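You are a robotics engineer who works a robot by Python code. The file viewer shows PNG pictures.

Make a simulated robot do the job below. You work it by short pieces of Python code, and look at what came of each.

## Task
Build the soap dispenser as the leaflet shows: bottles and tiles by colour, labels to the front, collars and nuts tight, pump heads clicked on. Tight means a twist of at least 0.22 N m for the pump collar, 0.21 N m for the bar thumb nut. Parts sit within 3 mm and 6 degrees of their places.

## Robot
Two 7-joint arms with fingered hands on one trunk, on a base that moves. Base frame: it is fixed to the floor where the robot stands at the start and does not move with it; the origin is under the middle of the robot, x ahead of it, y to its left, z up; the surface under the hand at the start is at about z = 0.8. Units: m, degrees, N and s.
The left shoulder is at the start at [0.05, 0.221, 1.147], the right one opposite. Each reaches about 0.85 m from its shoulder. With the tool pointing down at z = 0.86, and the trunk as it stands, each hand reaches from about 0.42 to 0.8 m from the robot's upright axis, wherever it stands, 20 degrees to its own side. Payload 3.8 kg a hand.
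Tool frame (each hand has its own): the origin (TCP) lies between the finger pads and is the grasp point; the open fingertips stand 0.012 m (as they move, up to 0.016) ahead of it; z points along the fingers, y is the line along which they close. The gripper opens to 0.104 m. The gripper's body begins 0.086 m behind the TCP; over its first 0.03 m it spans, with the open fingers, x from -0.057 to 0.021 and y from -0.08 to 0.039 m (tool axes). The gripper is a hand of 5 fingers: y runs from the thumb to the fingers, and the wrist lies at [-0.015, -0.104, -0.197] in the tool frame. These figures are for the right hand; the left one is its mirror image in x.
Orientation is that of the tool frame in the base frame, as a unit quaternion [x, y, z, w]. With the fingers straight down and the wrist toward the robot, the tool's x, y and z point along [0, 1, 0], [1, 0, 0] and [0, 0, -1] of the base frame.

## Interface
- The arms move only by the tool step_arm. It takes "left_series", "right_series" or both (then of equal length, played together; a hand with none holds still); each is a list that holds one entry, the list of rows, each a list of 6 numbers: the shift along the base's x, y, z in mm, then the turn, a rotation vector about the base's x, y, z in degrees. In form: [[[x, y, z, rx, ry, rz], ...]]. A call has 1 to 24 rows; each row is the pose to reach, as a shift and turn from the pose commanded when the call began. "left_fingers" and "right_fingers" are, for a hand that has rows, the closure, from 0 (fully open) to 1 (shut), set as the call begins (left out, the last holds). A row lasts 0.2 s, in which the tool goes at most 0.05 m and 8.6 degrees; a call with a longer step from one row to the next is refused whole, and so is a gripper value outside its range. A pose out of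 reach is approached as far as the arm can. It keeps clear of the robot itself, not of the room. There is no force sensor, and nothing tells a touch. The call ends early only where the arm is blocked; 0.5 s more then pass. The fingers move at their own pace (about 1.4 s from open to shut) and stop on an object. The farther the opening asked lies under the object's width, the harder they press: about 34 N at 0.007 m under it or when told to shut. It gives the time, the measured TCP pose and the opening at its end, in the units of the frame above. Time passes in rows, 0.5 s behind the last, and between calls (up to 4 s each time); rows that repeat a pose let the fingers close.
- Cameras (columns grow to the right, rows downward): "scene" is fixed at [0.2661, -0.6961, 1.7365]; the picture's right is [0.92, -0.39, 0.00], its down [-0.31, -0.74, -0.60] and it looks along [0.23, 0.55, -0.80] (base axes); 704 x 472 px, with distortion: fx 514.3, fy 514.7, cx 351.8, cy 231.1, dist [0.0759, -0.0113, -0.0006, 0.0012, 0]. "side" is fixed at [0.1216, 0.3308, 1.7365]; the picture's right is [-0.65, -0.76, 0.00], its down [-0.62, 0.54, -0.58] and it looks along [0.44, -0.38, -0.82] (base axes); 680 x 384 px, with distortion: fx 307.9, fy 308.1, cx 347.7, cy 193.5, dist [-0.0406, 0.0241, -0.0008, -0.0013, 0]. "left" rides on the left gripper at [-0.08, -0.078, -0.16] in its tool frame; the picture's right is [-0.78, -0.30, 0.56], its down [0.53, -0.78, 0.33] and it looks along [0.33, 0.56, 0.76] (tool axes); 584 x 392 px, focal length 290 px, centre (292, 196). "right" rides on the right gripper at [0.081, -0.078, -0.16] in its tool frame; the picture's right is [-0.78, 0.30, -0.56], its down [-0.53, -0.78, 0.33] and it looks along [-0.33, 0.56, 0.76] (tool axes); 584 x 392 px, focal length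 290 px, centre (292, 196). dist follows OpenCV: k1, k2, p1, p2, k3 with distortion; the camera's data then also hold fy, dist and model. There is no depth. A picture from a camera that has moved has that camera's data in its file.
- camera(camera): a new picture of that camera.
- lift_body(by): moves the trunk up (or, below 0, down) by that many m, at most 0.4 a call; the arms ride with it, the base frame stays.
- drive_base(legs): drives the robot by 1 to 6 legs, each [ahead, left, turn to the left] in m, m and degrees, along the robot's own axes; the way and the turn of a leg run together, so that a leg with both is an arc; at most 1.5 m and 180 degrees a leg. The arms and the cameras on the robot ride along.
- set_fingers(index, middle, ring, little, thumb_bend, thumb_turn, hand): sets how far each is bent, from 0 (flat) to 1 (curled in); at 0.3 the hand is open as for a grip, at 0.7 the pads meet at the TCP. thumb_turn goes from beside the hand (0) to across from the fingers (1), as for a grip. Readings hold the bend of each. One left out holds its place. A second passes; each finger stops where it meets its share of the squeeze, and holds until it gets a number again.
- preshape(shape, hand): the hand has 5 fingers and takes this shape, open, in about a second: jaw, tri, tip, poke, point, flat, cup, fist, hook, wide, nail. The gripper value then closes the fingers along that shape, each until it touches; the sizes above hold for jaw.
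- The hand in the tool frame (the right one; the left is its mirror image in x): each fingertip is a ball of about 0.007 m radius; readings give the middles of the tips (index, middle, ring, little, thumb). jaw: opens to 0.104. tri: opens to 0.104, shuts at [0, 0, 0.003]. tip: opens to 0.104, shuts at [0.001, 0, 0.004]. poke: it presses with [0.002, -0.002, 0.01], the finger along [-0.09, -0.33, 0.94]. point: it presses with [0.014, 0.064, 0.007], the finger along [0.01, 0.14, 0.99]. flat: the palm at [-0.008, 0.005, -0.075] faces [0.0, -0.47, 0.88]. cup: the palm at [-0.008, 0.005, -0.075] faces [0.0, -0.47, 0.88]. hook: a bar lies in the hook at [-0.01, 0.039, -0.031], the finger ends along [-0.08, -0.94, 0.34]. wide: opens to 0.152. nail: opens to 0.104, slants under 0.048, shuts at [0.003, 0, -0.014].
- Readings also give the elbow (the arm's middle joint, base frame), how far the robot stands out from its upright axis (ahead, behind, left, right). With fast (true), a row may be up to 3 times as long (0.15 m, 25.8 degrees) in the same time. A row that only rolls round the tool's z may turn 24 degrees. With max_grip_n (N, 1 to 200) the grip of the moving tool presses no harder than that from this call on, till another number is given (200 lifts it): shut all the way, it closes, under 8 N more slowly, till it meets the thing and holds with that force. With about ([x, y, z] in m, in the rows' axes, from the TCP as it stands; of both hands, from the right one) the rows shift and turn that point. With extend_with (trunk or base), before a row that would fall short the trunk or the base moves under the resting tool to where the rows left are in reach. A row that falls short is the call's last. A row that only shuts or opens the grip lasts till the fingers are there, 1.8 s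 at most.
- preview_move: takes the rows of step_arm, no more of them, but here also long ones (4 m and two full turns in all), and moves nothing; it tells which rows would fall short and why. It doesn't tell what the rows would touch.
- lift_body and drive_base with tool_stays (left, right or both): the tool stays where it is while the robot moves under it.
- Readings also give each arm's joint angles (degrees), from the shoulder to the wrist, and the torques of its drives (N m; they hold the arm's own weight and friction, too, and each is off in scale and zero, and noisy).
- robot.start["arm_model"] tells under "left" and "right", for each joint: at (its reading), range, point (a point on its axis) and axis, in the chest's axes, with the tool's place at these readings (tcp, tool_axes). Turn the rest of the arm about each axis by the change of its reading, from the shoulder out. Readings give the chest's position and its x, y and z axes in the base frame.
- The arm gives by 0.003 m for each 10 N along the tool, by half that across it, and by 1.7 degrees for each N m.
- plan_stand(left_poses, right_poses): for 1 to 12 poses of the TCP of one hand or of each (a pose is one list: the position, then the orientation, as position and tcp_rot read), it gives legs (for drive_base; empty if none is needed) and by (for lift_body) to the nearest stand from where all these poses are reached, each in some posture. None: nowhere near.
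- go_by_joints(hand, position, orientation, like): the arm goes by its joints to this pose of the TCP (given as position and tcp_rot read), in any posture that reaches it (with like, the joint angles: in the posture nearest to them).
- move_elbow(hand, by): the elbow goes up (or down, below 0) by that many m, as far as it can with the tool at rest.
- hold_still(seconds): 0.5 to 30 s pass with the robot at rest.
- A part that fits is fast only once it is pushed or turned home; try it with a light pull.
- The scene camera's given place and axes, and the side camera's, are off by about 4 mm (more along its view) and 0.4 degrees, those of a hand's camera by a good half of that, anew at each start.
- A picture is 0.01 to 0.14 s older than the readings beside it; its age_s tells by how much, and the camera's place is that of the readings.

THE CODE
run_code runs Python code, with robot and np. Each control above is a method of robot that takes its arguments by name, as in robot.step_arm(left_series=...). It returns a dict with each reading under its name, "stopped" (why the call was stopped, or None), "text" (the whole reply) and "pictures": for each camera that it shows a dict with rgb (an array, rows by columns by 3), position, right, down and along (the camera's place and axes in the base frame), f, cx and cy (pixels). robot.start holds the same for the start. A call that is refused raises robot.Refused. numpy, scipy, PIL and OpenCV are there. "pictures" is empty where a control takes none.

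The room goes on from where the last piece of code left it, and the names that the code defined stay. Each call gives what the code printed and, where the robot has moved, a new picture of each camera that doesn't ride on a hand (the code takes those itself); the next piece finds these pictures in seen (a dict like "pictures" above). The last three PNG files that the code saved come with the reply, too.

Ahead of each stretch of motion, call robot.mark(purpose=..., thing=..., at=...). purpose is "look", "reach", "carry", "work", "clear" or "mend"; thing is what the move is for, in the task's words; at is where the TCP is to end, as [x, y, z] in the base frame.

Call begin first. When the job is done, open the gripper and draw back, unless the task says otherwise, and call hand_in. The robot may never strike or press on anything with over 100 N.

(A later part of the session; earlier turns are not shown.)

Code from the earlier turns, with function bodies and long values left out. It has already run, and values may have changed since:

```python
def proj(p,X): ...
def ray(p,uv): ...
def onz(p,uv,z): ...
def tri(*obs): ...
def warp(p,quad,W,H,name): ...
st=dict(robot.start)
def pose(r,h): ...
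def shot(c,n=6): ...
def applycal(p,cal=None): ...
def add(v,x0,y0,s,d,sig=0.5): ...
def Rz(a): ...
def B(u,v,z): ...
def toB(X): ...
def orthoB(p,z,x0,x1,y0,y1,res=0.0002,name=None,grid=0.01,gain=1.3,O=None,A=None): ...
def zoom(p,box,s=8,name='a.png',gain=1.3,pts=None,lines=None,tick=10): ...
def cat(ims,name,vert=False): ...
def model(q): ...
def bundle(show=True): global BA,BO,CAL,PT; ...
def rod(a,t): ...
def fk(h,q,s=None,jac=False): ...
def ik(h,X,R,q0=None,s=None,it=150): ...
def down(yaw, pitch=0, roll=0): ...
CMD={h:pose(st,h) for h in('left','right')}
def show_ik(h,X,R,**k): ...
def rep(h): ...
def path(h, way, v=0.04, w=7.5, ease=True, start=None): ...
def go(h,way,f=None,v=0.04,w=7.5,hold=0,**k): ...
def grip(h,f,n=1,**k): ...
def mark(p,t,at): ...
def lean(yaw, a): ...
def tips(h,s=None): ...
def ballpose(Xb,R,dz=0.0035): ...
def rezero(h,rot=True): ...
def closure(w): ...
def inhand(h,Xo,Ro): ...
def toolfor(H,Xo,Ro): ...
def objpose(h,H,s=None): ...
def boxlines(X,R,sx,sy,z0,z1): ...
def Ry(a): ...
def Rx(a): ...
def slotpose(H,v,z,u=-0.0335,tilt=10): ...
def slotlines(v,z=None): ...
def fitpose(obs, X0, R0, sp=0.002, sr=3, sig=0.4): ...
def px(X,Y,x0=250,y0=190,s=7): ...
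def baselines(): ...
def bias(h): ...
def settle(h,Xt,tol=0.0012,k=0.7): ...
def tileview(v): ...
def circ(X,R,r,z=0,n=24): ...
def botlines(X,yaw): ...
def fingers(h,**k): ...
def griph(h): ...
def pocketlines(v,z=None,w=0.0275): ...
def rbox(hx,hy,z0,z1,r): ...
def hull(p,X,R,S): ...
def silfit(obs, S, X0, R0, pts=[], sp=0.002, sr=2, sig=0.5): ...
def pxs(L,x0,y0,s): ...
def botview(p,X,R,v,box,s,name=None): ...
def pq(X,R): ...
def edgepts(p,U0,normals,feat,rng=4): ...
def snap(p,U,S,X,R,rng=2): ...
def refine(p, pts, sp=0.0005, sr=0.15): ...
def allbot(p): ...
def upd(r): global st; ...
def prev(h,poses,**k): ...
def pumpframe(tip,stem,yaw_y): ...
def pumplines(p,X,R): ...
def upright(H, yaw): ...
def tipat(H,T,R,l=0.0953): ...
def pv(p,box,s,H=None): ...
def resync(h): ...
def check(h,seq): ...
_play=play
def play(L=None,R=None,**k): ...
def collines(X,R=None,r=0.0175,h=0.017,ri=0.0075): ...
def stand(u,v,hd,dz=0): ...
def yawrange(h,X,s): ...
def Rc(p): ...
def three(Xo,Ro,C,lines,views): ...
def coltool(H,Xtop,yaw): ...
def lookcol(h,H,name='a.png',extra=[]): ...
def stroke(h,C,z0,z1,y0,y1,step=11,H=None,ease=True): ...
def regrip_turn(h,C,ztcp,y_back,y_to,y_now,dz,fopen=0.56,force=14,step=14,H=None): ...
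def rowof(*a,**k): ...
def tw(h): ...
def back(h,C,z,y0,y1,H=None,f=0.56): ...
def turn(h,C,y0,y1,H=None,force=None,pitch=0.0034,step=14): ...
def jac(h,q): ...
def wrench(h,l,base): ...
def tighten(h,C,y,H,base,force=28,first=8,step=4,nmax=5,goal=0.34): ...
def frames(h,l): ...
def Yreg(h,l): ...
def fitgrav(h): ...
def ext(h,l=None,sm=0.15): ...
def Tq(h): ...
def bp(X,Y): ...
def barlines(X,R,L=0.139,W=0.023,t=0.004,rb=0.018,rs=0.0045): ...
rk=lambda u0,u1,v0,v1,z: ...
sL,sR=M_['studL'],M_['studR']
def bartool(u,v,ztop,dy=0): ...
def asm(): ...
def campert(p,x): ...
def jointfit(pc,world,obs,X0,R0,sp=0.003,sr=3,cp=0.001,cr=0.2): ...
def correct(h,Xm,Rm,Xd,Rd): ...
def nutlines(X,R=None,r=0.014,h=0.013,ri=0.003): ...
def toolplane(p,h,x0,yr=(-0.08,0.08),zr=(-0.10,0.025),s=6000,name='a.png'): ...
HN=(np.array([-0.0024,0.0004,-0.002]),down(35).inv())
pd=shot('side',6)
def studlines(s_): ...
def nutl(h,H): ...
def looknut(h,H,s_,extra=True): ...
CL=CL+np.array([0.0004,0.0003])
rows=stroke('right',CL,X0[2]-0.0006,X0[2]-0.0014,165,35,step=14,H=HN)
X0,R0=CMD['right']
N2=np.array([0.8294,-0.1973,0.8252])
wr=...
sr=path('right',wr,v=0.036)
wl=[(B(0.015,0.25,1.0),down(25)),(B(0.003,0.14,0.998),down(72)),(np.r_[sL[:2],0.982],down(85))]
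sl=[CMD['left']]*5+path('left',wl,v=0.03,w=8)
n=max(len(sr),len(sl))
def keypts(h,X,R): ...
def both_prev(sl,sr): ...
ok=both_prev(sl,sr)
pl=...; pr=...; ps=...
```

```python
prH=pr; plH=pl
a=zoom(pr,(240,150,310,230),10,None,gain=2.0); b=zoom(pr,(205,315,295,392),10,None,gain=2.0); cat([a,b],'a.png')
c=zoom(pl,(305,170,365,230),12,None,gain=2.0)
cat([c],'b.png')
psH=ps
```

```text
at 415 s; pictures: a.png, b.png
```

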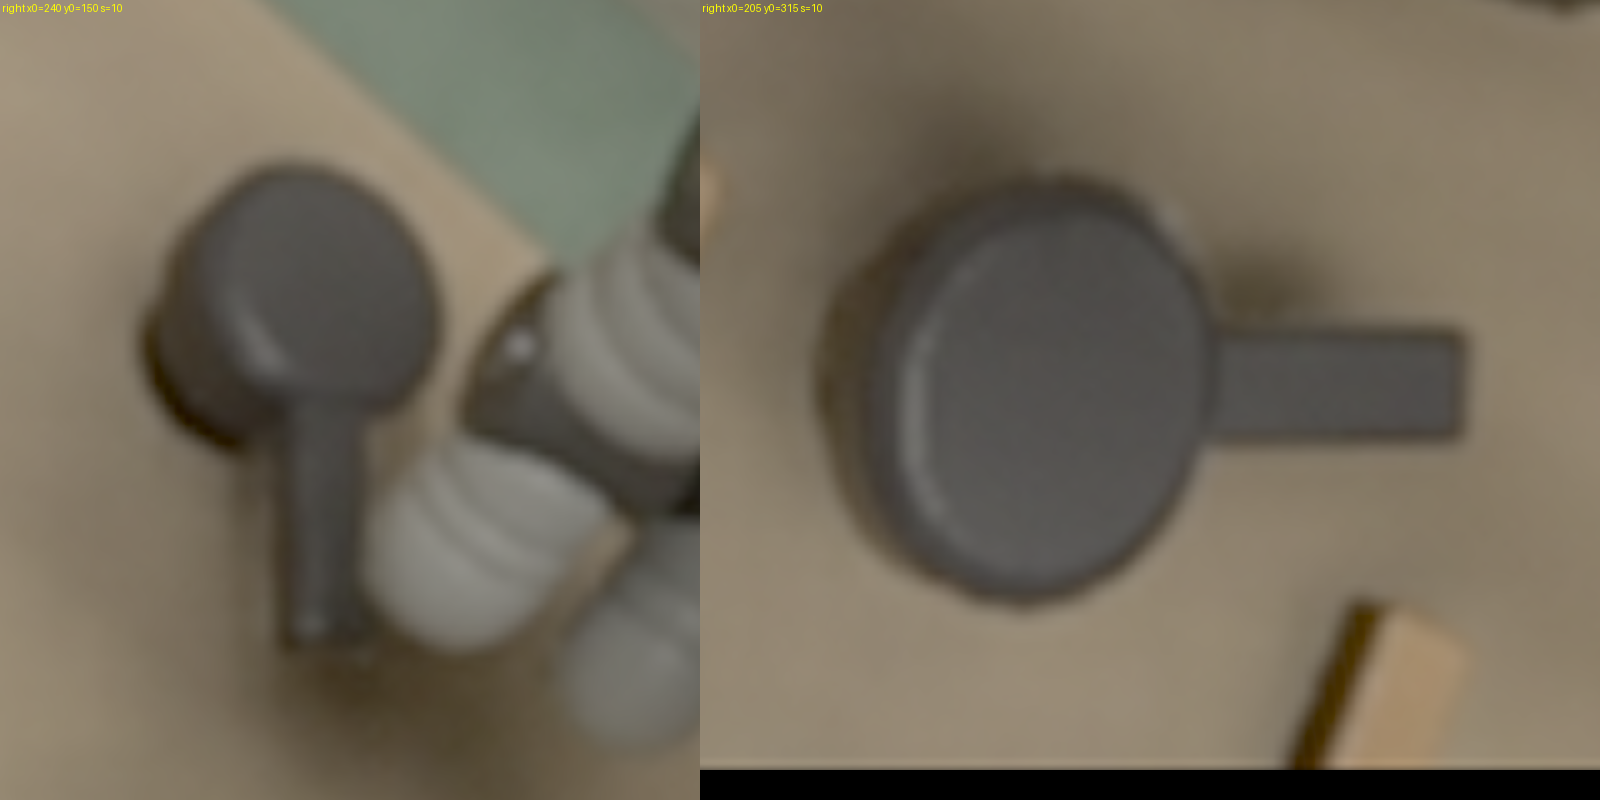

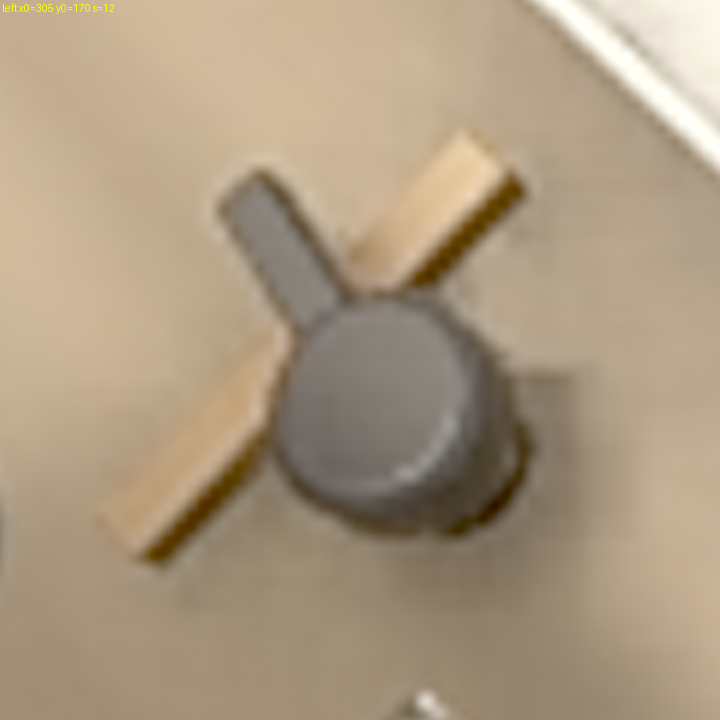

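```python
S=lambda x,y:px(x,y,440,195,9); D_=lambda x,y:px(x,y,305,125,13)
h3,e=tri((ps,S(695,195)),(pd,D_(170,220)),(pr,px(322,280,240,150,10)));print(h3,e)
t3,e=tri((ps,S(663,287)),(pd,D_(270,222)),(pr,px(328,630,240,150,10)));print(t3,e)
h2,e=tri((ps,S(430,555)),(pd,D_(577,320)),(pr,px(365,385,205,315,10)));print(h2,e)
t2,e=tri((ps,S(562,612)),(pd,D_(597,245)),(pr,px(765,383,205,315,10)));print(t2,e)
for h_,t_ in ((h3,t3),(h2,t2)): d=t_-h_; print(np.hypot(*d[:2]),np.degrees(np.arctan2(d[1],d[0])),d[2])
print('tip3 rel nut',(t3-N2)*1000)
for yaw in (18,0,-10,-20):
    R=down(yaw); X=np.r_[N2[:2],0.8235]
    idx=X+R.apply([0.009,0.026,0.0035]); dip=X+R.apply([0.009,0.034,-0.008])
    print(yaw,np.linalg.norm((idx-t3)[:2])*1000,np.linalg.norm((dip-t3)[:2])*1000, np.linalg.norm(X+R.apply([-0.015,-0.104,-0.197])-[0.168,-0.329,1.135]))
    prev('right',[(np.r_[N2[:2],0.85],R),(X,R)])
```

```text
[ 0.8866 -0.161   0.8276] [array([-0.3,  0.2]), array([-0.3, -0.4]), array([-0.9,  1. ])]
[ 0.8627 -0.1829  0.8288] [array([-0.2,  0.1]), array([-0.2, -0.1]), array([0.2, 0.6])]
[ 0.7688 -0.2298  0.8285] [array([0.1, 0.3]), array([-0.1, -0.3]), array([-2.,  0.])]
[ 0.7878 -0.2551  0.8288] [array([-0.1,  0.1]), array([ 0.1, -0.2]), array([-0.9, -0.6])]
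0.03241361165884929 -137.51348256718865 0.0011837524236454344
0.03165402532638887 -53.04826390947905 0.00037066099766935867
tip3 rel nut [33.2718 14.4496  3.5619]
18 11.526711075634134 5.92691690856729 0.5848221240299072
every row is in reach
0 9.087210335165503 5.4980369609407 0.5808820017869377
every row is in reach
-10 11.802221867942032 11.626581064129255 0.5838538017304719
every row is in reach
-20 15.96108620448945 17.708323959515184 0.5903740613348037
every row is in reach
at 415 s; pictures: scene, side
```

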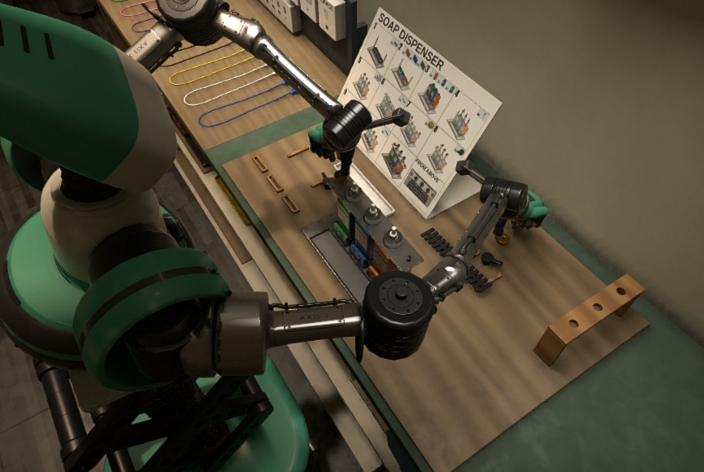

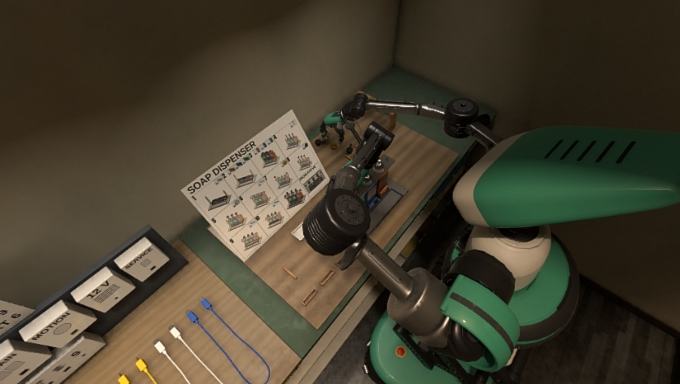

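```python
pd=shot('side',6)
Xc=np.array(pr['position'])
a=zoom(ps,(410,85,530,230),6,None,gain=1.5,pts=[Xc]); b=zoom(pd,(275,90,385,195),8,None,gain=1.5,pts=[Xc]); cat([a,b],'a.png')
print(toB(Xc))
```

```text
[ 0.1679 -0.0624  1.0285]
at 415 s; pictures: a.png
```

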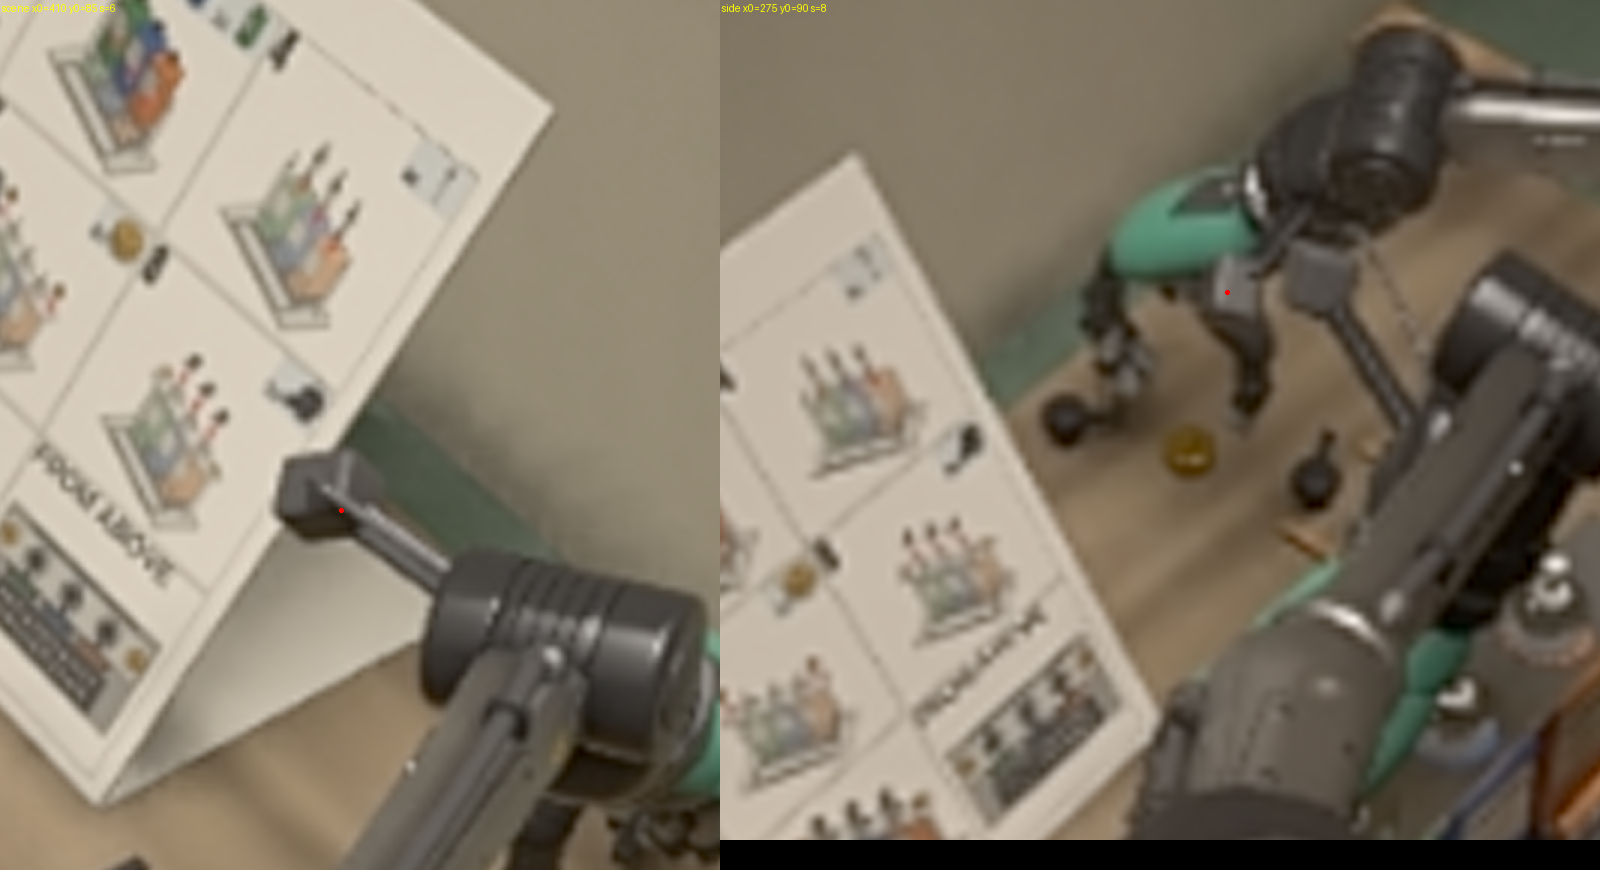

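```python
LT,e=tri((ps,px(554,108,410,85,6)),(pd,px(855-720,151,275,90,8))); print(toB(LT),e)
LB=onz(ps,px(103,805,410,85,6),0.811); print(toB(LB))
cb,e=tri((ps,px(328,490,410,85,6)),(pd,px(1238-720,285,275,90,8))); X,R=pose(st,'right'); cbt=R.inv().apply(cb-X); print(cbt,e)
def dline(P): d=(LT-LB)/np.linalg.norm(LT-LB); q=P-LB; return np.linalg.norm(q-d*(q@d))
for yaw in (18,0,-10,-15,-22):
    R=down(yaw)
    print(yaw,[ (np.round(toB(np.r_[N2[:2],z]+R.apply(cbt))*1000), round(dline(np.r_[N2[:2],z]+R.apply(cbt))*1000)) for z in (0.8235,0.85)])
```

```text
[0.3058 0.0075 1.0757] [array([ 0., -0.]), array([0., 0.])]
[0.1608 0.009  0.811 ]
[ 0.0853 -0.0888 -0.1751] [array([-0.3,  0.3]), array([-0.1, -0.2])]
18 [(array([160., -58., 999.]), 113), (array([ 160.,  -58., 1025.]), 123)]
0 [(array([187., -31., 999.]), 78), (array([ 187.,  -31., 1025.]), 89)]
-10 [(array([205., -20., 999.]), 58), (array([ 205.,  -20., 1025.]), 70)]
-15 [(array([215., -16., 999.]), 48), (array([ 215.,  -16., 1025.]), 60)]
-22 [(array([230., -11., 999.]), 35), (array([ 230.,  -11., 1025.]), 47)]
at 415 s; pictures: none, as the robot has not moved
```

```python
def centre3(h):
    ft=np.array(st[h+'_fingertips'])[[0,1,4],:2]
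    A=2*(ft[1:]-ft[0]); b=(ft[1:]**2).sum(1)-(ft[0]**2).sum(); c=np.linalg.solve(A,b)
    return c,np.linalg.norm(ft[0]-c)
G=np.array([0.8288,-0.1972,0.8235])
sr=path('right',[(G+[-0.001,0,0.022],down(-13)),(G,down(-15))],v=0.012,w=8)
GL=np.r_[sL[:2]+[0.0003,-0.0006],0.9492]
sl=path('left',[(GL,down(85))],v=0.008)
play(L=sl,R=sr,lf=0.64,rf=0.66)
play(L=[CMD['left']]*3,R=[CMD['right']]*3,lf=1.0,rf=1.0,max_grip_n=14)
for h in ('left','right'): print(h,np.array(st[h+'_fingertips'])[[0,1,4]].ravel()*1000, ext(h)[0],centre3(h))
pr=shot('right',4); pl=shot('left',4)
cat([zoom(pr,(230,170,350,300),6,None,gain=1.6),zoom(pl,(235,170,355,300),6,None,gain=1.6)],'a.png')
```

```text
left t 417.0 B [  0.6 119.3 948.5] err [ 0.3  0.3 -0.7] [ 0.1  0.2 -0.2] open 0.0375 q [123.8, 7.9, -115.4, 93.7, 97.3, -101.4, 151.1] tq [16.72, 1.37, 5.87, -3.17, -0.31, -0.6, 0.09]
right t 417.0 B [ 259.4 -130.4  823.9] err [0.7 0.2 0.4] [ 0.2  0.1 -0.1] open 0.0365 q [90.4, 22.0, -97.6, 49.1, 56.8, -57.8, 66.9] tq [13.69, 1.58, 6.42, 0.64, -0.35, 0.51, 0.25]
left t 418.9 B [  0.4 118.9 948.4] err [ 0.2 -0.1 -0.8] [ 0.1  0.2 -0.3] open 0.0204 q [123.8, 7.9, -115.4, 93.7, 97.3, -101.4, 151.1] tq [16.72, 2.58, 5.7, -3.49, -0.35, -0.99, 0.1]
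right t 418.9 B [ 259.4 -132.4  823. ] err [ 1.1 -1.8 -0.5] [0.2 0.1 0. ] open 0.0189 q [90.4, 22.1, -97.7, 49.3, 56.7, -57.8, 67.0] tq [13.82, 0.99, 6.53, 0.06, -0.32, 0.57, 0.22]
left [ -9.2  17.8   4.2   9.8  15.3   3.8   0.  -18.    2.7] [-0.19  1.87  1.7  -0.1   0.11  0.1 ] (array([-0.0018,  0.0006]), np.float64(0.01870699869976154))
right [  8.   14.8   3.4  -8.6  16.    3.1  -0.2 -20.9   2.9] [ 0.25 -0.06 -0.27  0.05  0.06  0.01] (array([-0.0015, -0.0018]), np.float64(0.019147475508669715))
at 419 s; pictures: scene, side, a.png
```

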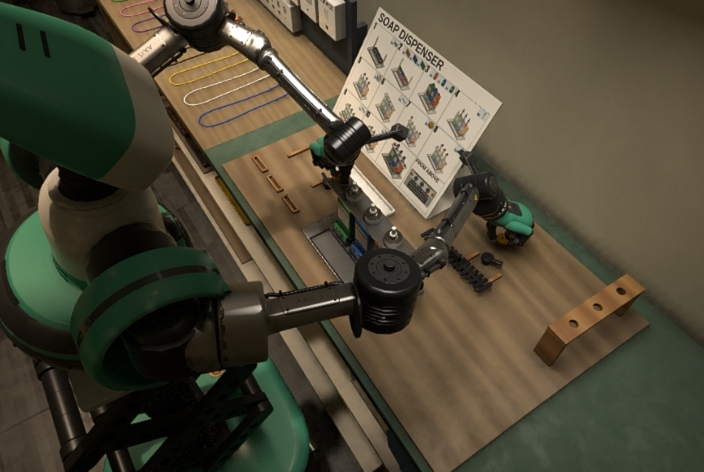

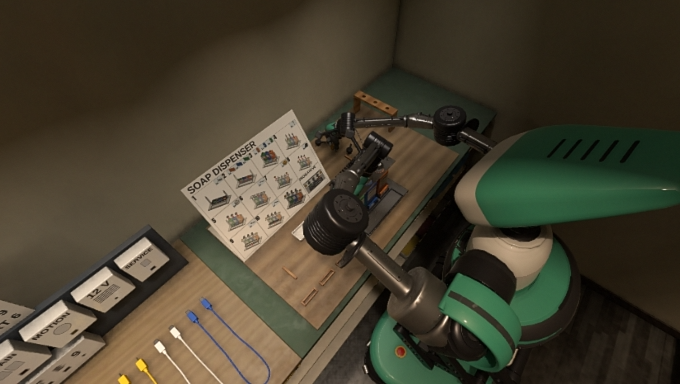

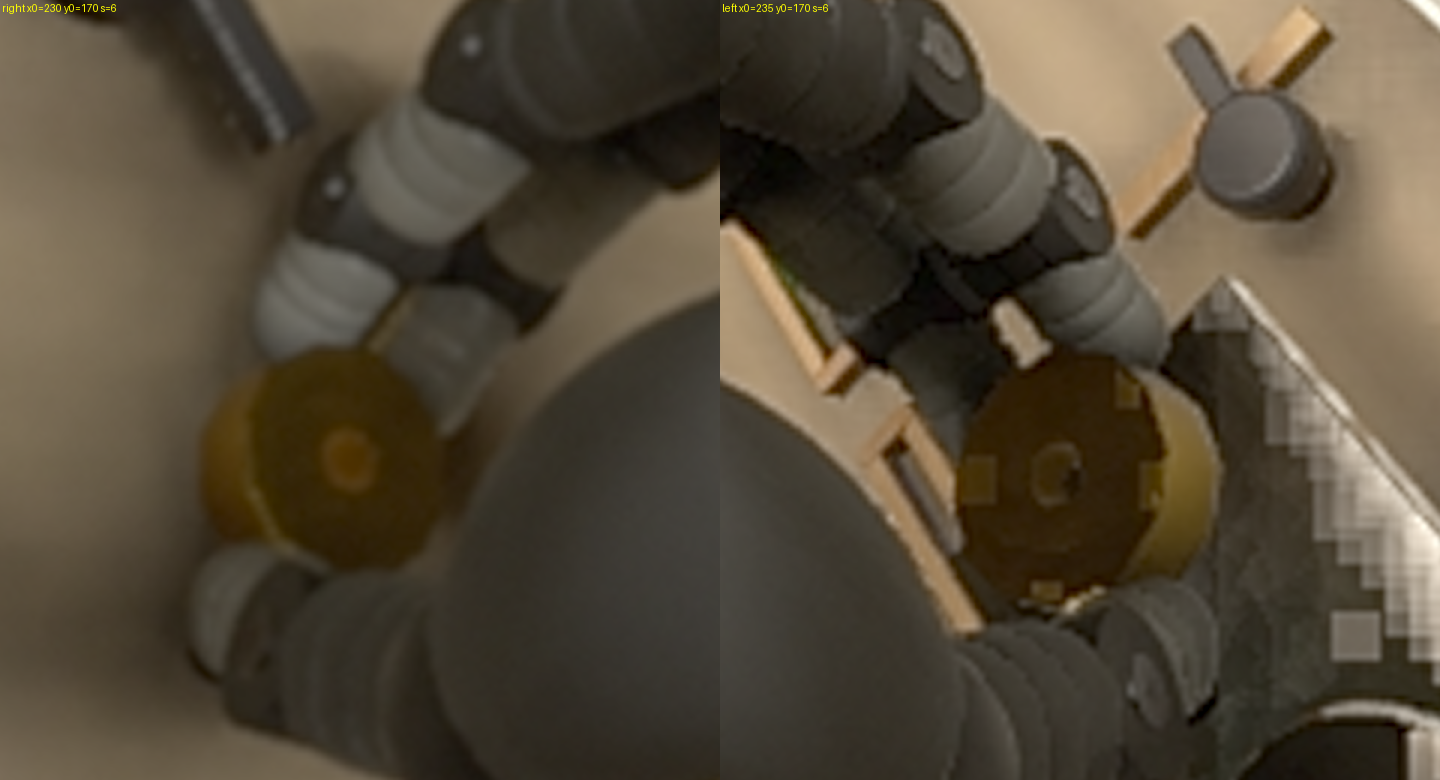

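```python
HL=(np.array([-0.0012,0.0003,-0.002]),None); CLl=(CMD['left'][0]+CMD['left'][1].apply([HL[0][0],HL[0][1],0]))[:2]
HN2=(np.array([-0.001,-0.0014,-0.002]),None)
zl=CMD['left'][0][2]
sl=stroke('left',CLl,zl-0.0008,zl-0.002,85,-115,step=11.5,H=HL)
X0,R0=CMD['right']
Xa,Ra=coltool(HN2,np.r_[sR[:2],0.983],140)
way=[(X0+[-0.003,-0.001,0.028],down(-12)),(B(0.20,-0.135,0.92),down(22)),(B(0.11,-0.14,0.98),down(75)),(B(0.03,-0.135,0.995),down(122)),(Xa,Ra)]
sr=path('right',way,v=0.04,w=8.3)
print(len(sl),len(sr))
n=max(len(sr),len(sl)); print(min(np.linalg.norm(keypts('right',*sr[min(i,len(sr)-1)])[:,None]-keypts('left',*sl[min(i,len(sl)-1)])[None],axis=2).min() for i in range(n)))
if both_prev(sl,sr):
    mark('carry','bar thumb nuts',np.r_[sR[:2],0.95])
    _play(L=sl,R=sr); Tq('left')
    print(np.array(st['right_fingertips'])[[0,1,4]].ravel()*1000, ext('right')[0],centre3('right'))
    pr=looknut('right',HN2,sR); pl=shot('left',4); zoom(pl,(255,200,355,300),8,'c.png',gain=1.6,lines=studlines(sL))
```

```text
19 21
0.17447840866012762
every row is in reach
left t 423.6 B [  3.7 118.6 946.6] err [ 1.1  0.2 -0.6] [-0.4 -0.1  0.2] open 0.0213 q [105.3, 31.9, -98.0, 83.3, 132.7, -77.5, -80.2] tq [18.06, -1.51, 8.64, -1.23, 1.05, 0.82, 0.0]
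right t 423.6 B [  -0.9 -119.9  980.5] err [ 0.8 -0.5 -0.5] [-0.1 -0.   0.2] open 0.0196 q [95.4, 50.8, -78.6, 85.3, 124.5, -100.2, -89.2] tq [10.55, 1.56, 9.97, 1.38, 0.71, 0.08, 0.16]
   T 0.07 (lag 0.11, tq 0.03) F [ 1.72 -2.72  0.35] thumb [ -0.1 -18.3] idx [-9.3 17. ] mid [10.2 15.4]
[  8.8  13.7   4.4  -8.6  16.    3.1  -0.2 -20.9   2.9] [ 0.22 -0.83  1.7   0.08  0.02  0.06] (array([-0.0021, -0.0019]), np.float64(0.01906618250124547))
at 424 s; pictures: scene, side, a.png, b.png, c.png
```

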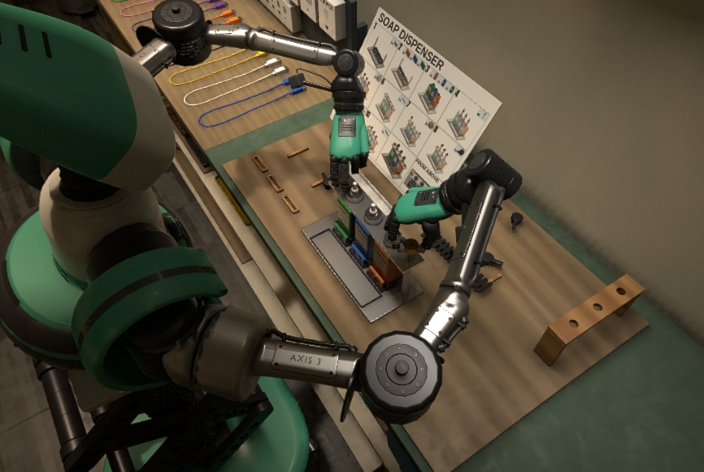

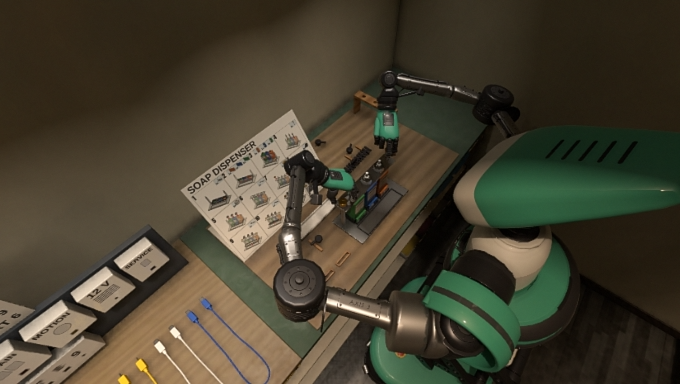

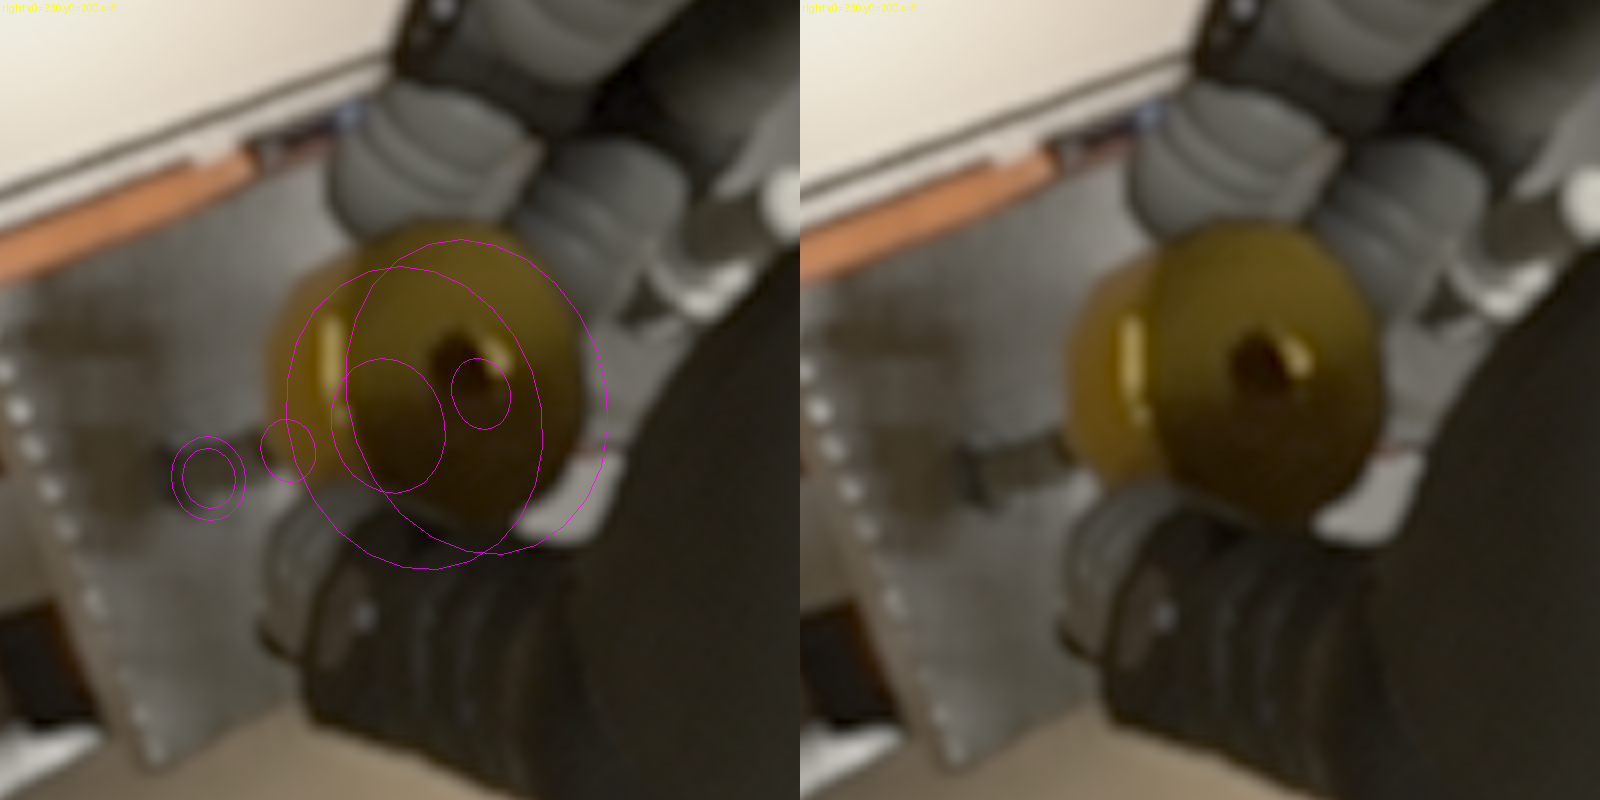

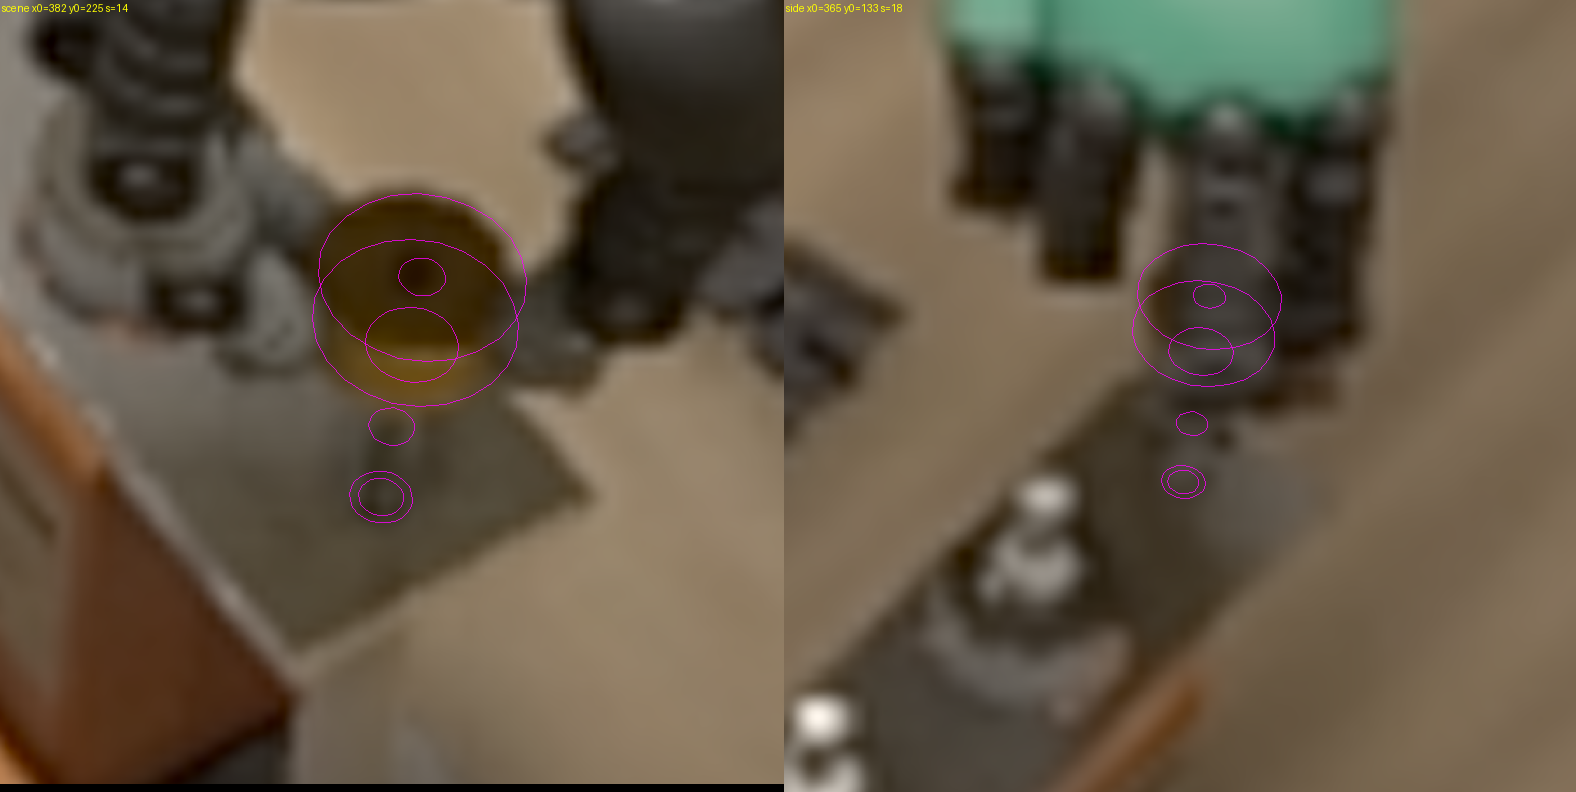

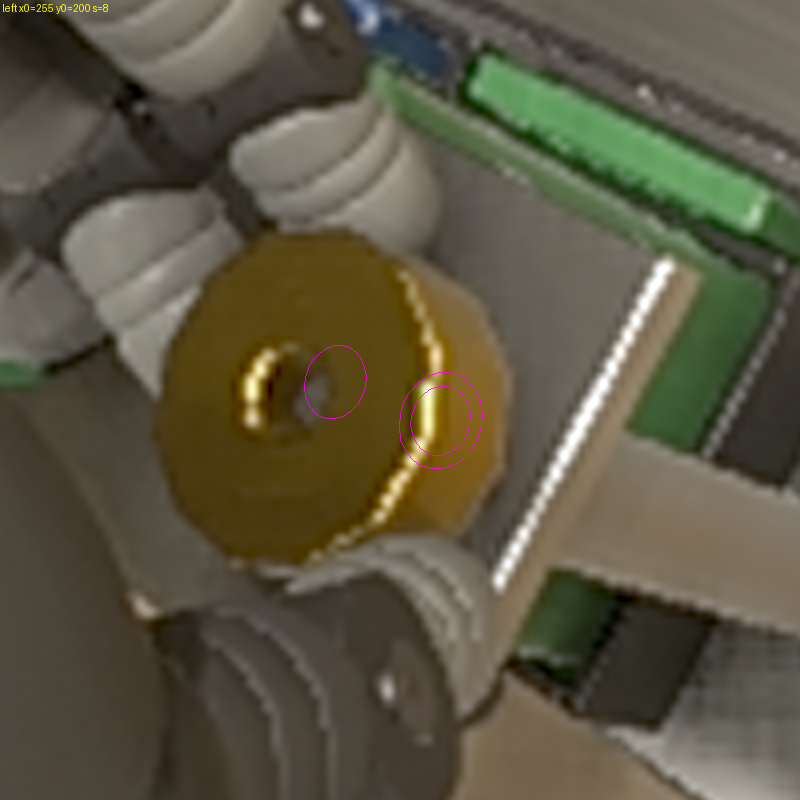

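```python
CR=sR[:2]+np.array([0.001,0.0005])
Xa,Ra=coltool(HN2,np.r_[CR,0.9685],140); Xb,Rb=coltool(HN2,np.r_[CR,0.9565],140)
sr=path('right',[(Xa,Ra)],v=0.004,ease=False)+path('right',[(Xb,Rb)],v=0.0014,ease=False,start=(Xa,Ra))
zl=CMD['left'][0][2]
CLl=CLl+np.array([-0.0002,0.0002])
sl=[CMD['left']]+stroke('left',CLl,zl,zl+0.0003,-115,85,step=17,H=HL)
print(len(sl),len(sr))
if both_prev(sl,sr):
    mark('work','bar thumb nuts',np.r_[sR[:2],0.945])
    _play(L=sl,R=sr,lf=0.64)
    print(np.array(st['right_fingertips'])[[0,1,4]].ravel()*1000, ext('right')[0],centre3('right'))
    pr=looknut('right',HN2,sR); pl=shot('left',4); zoom(pl,(255,200,355,300),8,'c.png',gain=1.6,lines=studlines(sL))
```

```text
14 13
every row is in reach
left t 426.7 B [ -0.3 119.5 947.8] err [-0.4  0.2  0.3] [-0.2 -0.1  0.2] open 0.0383 q [125.4, 7.8, -116.2, 94.0, 98.7, -100.4, 151.4] tq [15.84, 1.5, 6.51, -2.96, -0.21, -0.64, 0.07]
right t 426.7 B [  -1.3 -117.3  959.6] err [-1.   1.5  5.1] [ 0.  -0.1  0.2] open 0.0197 q [93.5, 50.8, -79.1, 85.8, 123.3, -98.2, -90.3] tq [7.18, 1.64, 5.59, 1.21, -0.07, 0.43, 0.01]
[  8.4  15.5   3.2 -10.2  15.4   2.1   1.5 -19.5   2.6] [ 0.1   0.26 -9.83  0.2   0.14  0.06] (array([-0.0008, -0.0009]), np.float64(0.018778897002380418))
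at 427 s; pictures: scene, side, a.png, b.png, c.png
```

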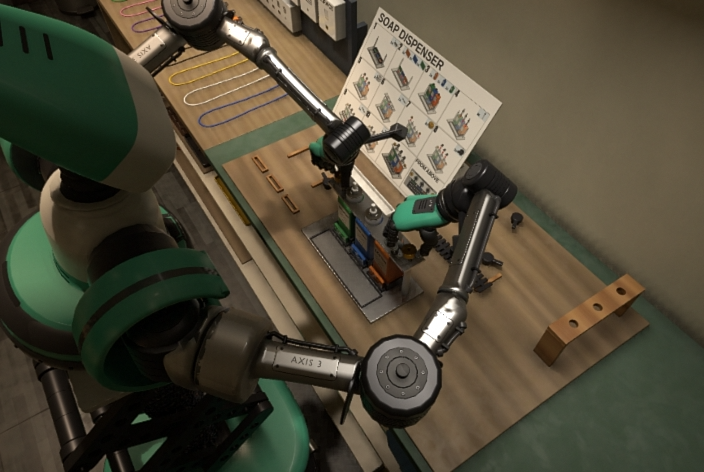

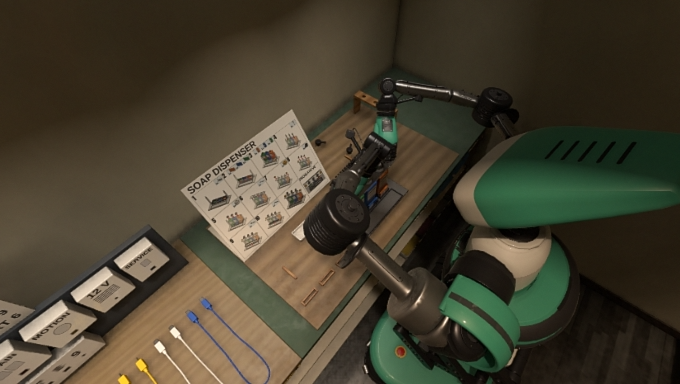

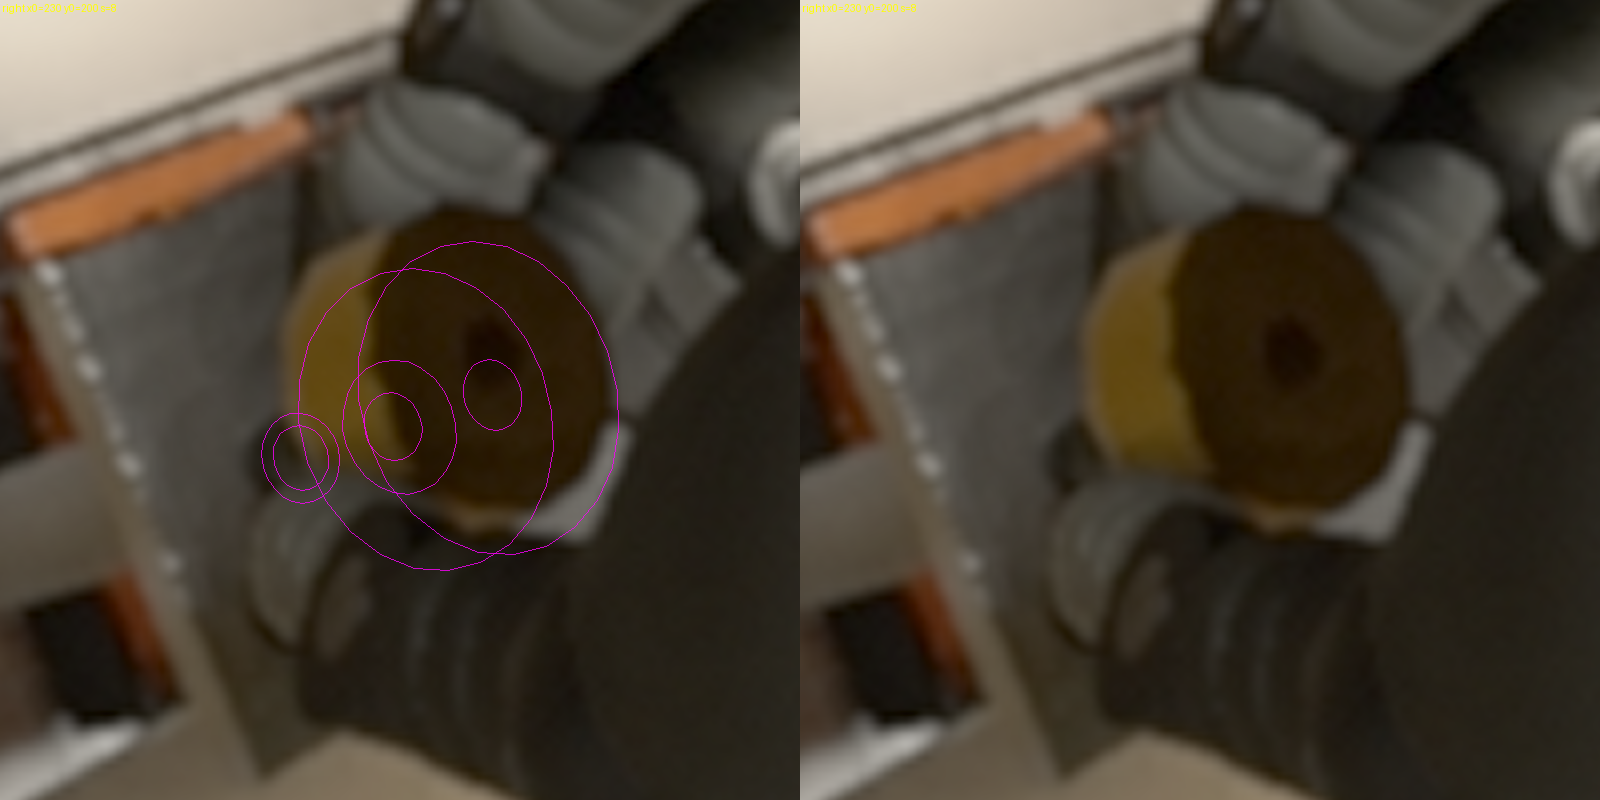

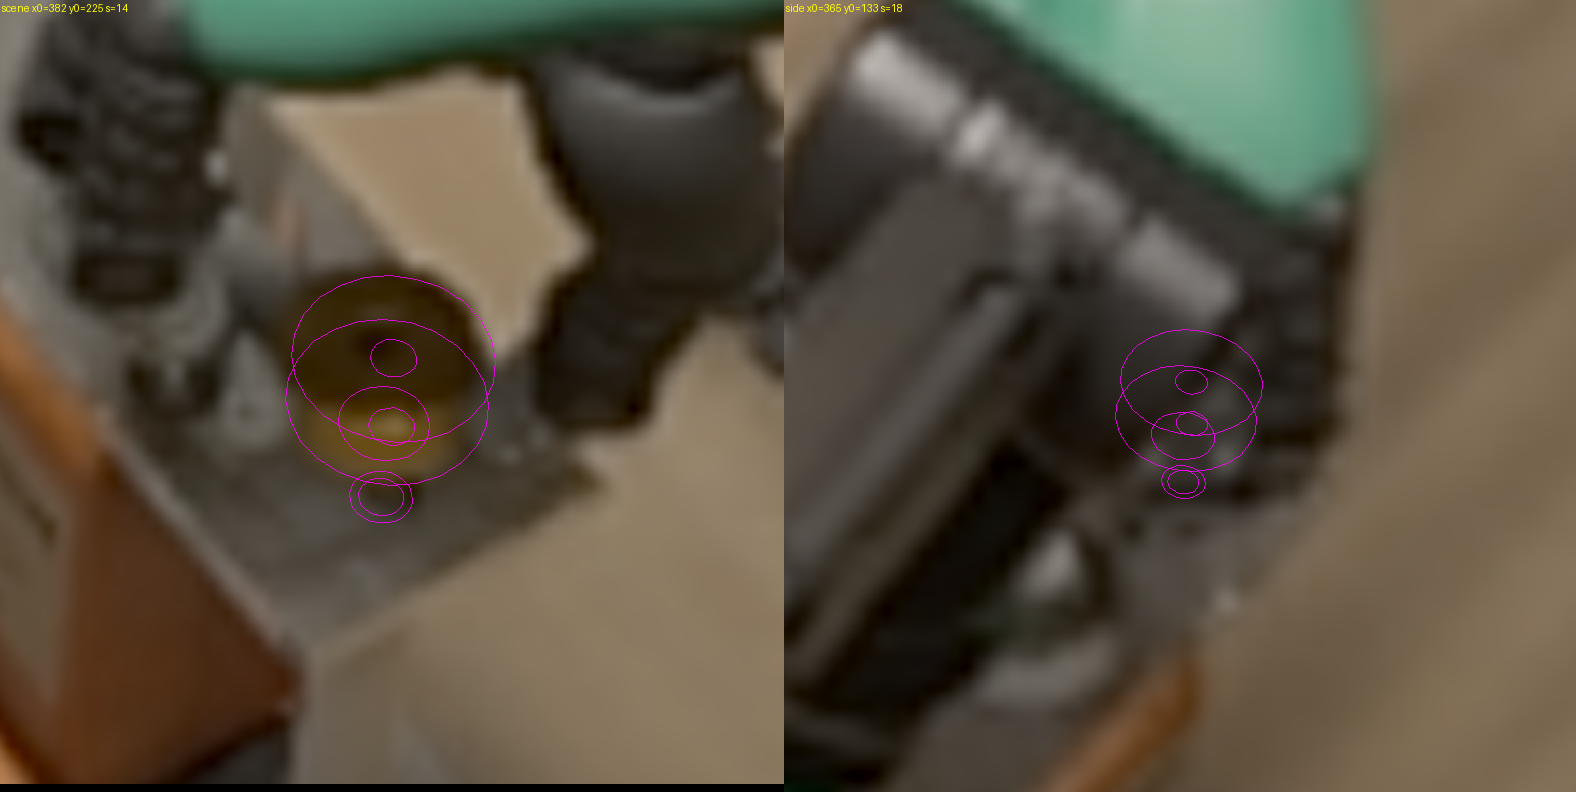

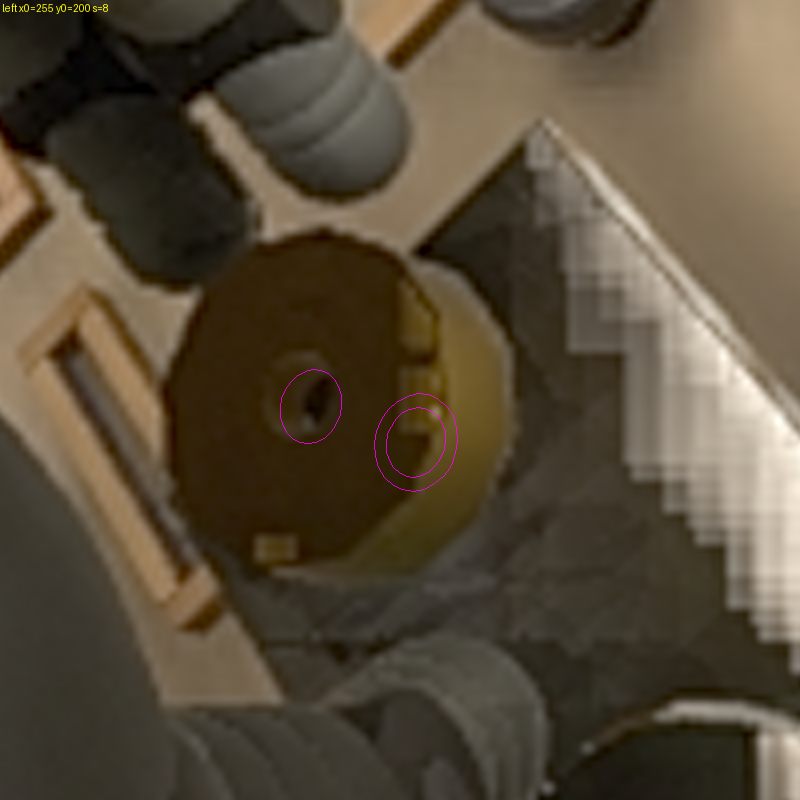

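```python
mark('mend','bar thumb nut',np.r_[sR[:2],0.952])
X0,R0=CMD['right']
play(R=[(X0+[0,0,0.004],R0),(X0+[0.0004,-0.0004,0.008],R0),(X0+[0.001,-0.001,0.0095],R0)])
print(np.array(st['right_fingertips'])[[0,1,4]].ravel()*1000, ext('right')[0],centre3('right'))
pr=looknut('right',HN2,sR)
```

```text
right t 427.7 B [   0.1 -120.8  962.3] err [ 0.  -0.7 -1.7] [-0.1 -0.   0.2] open 0.019 q [93.7, 50.8, -78.8, 85.3, 123.4, -98.9, -90.3] tq [11.08, 0.94, 9.81, 1.15, 0.64, 0.01, 0.22]
[  8.4  15.5   3.2  -8.3  16.7   2.9  -0.2 -19.8   2.5] [ 0.89 -0.75  2.44 -0.08  0.08  0.09] (array([-0.0012, -0.0009]), np.float64(0.018958485448004568))
at 428 s; pictures: scene, side, a.png, b.png
```

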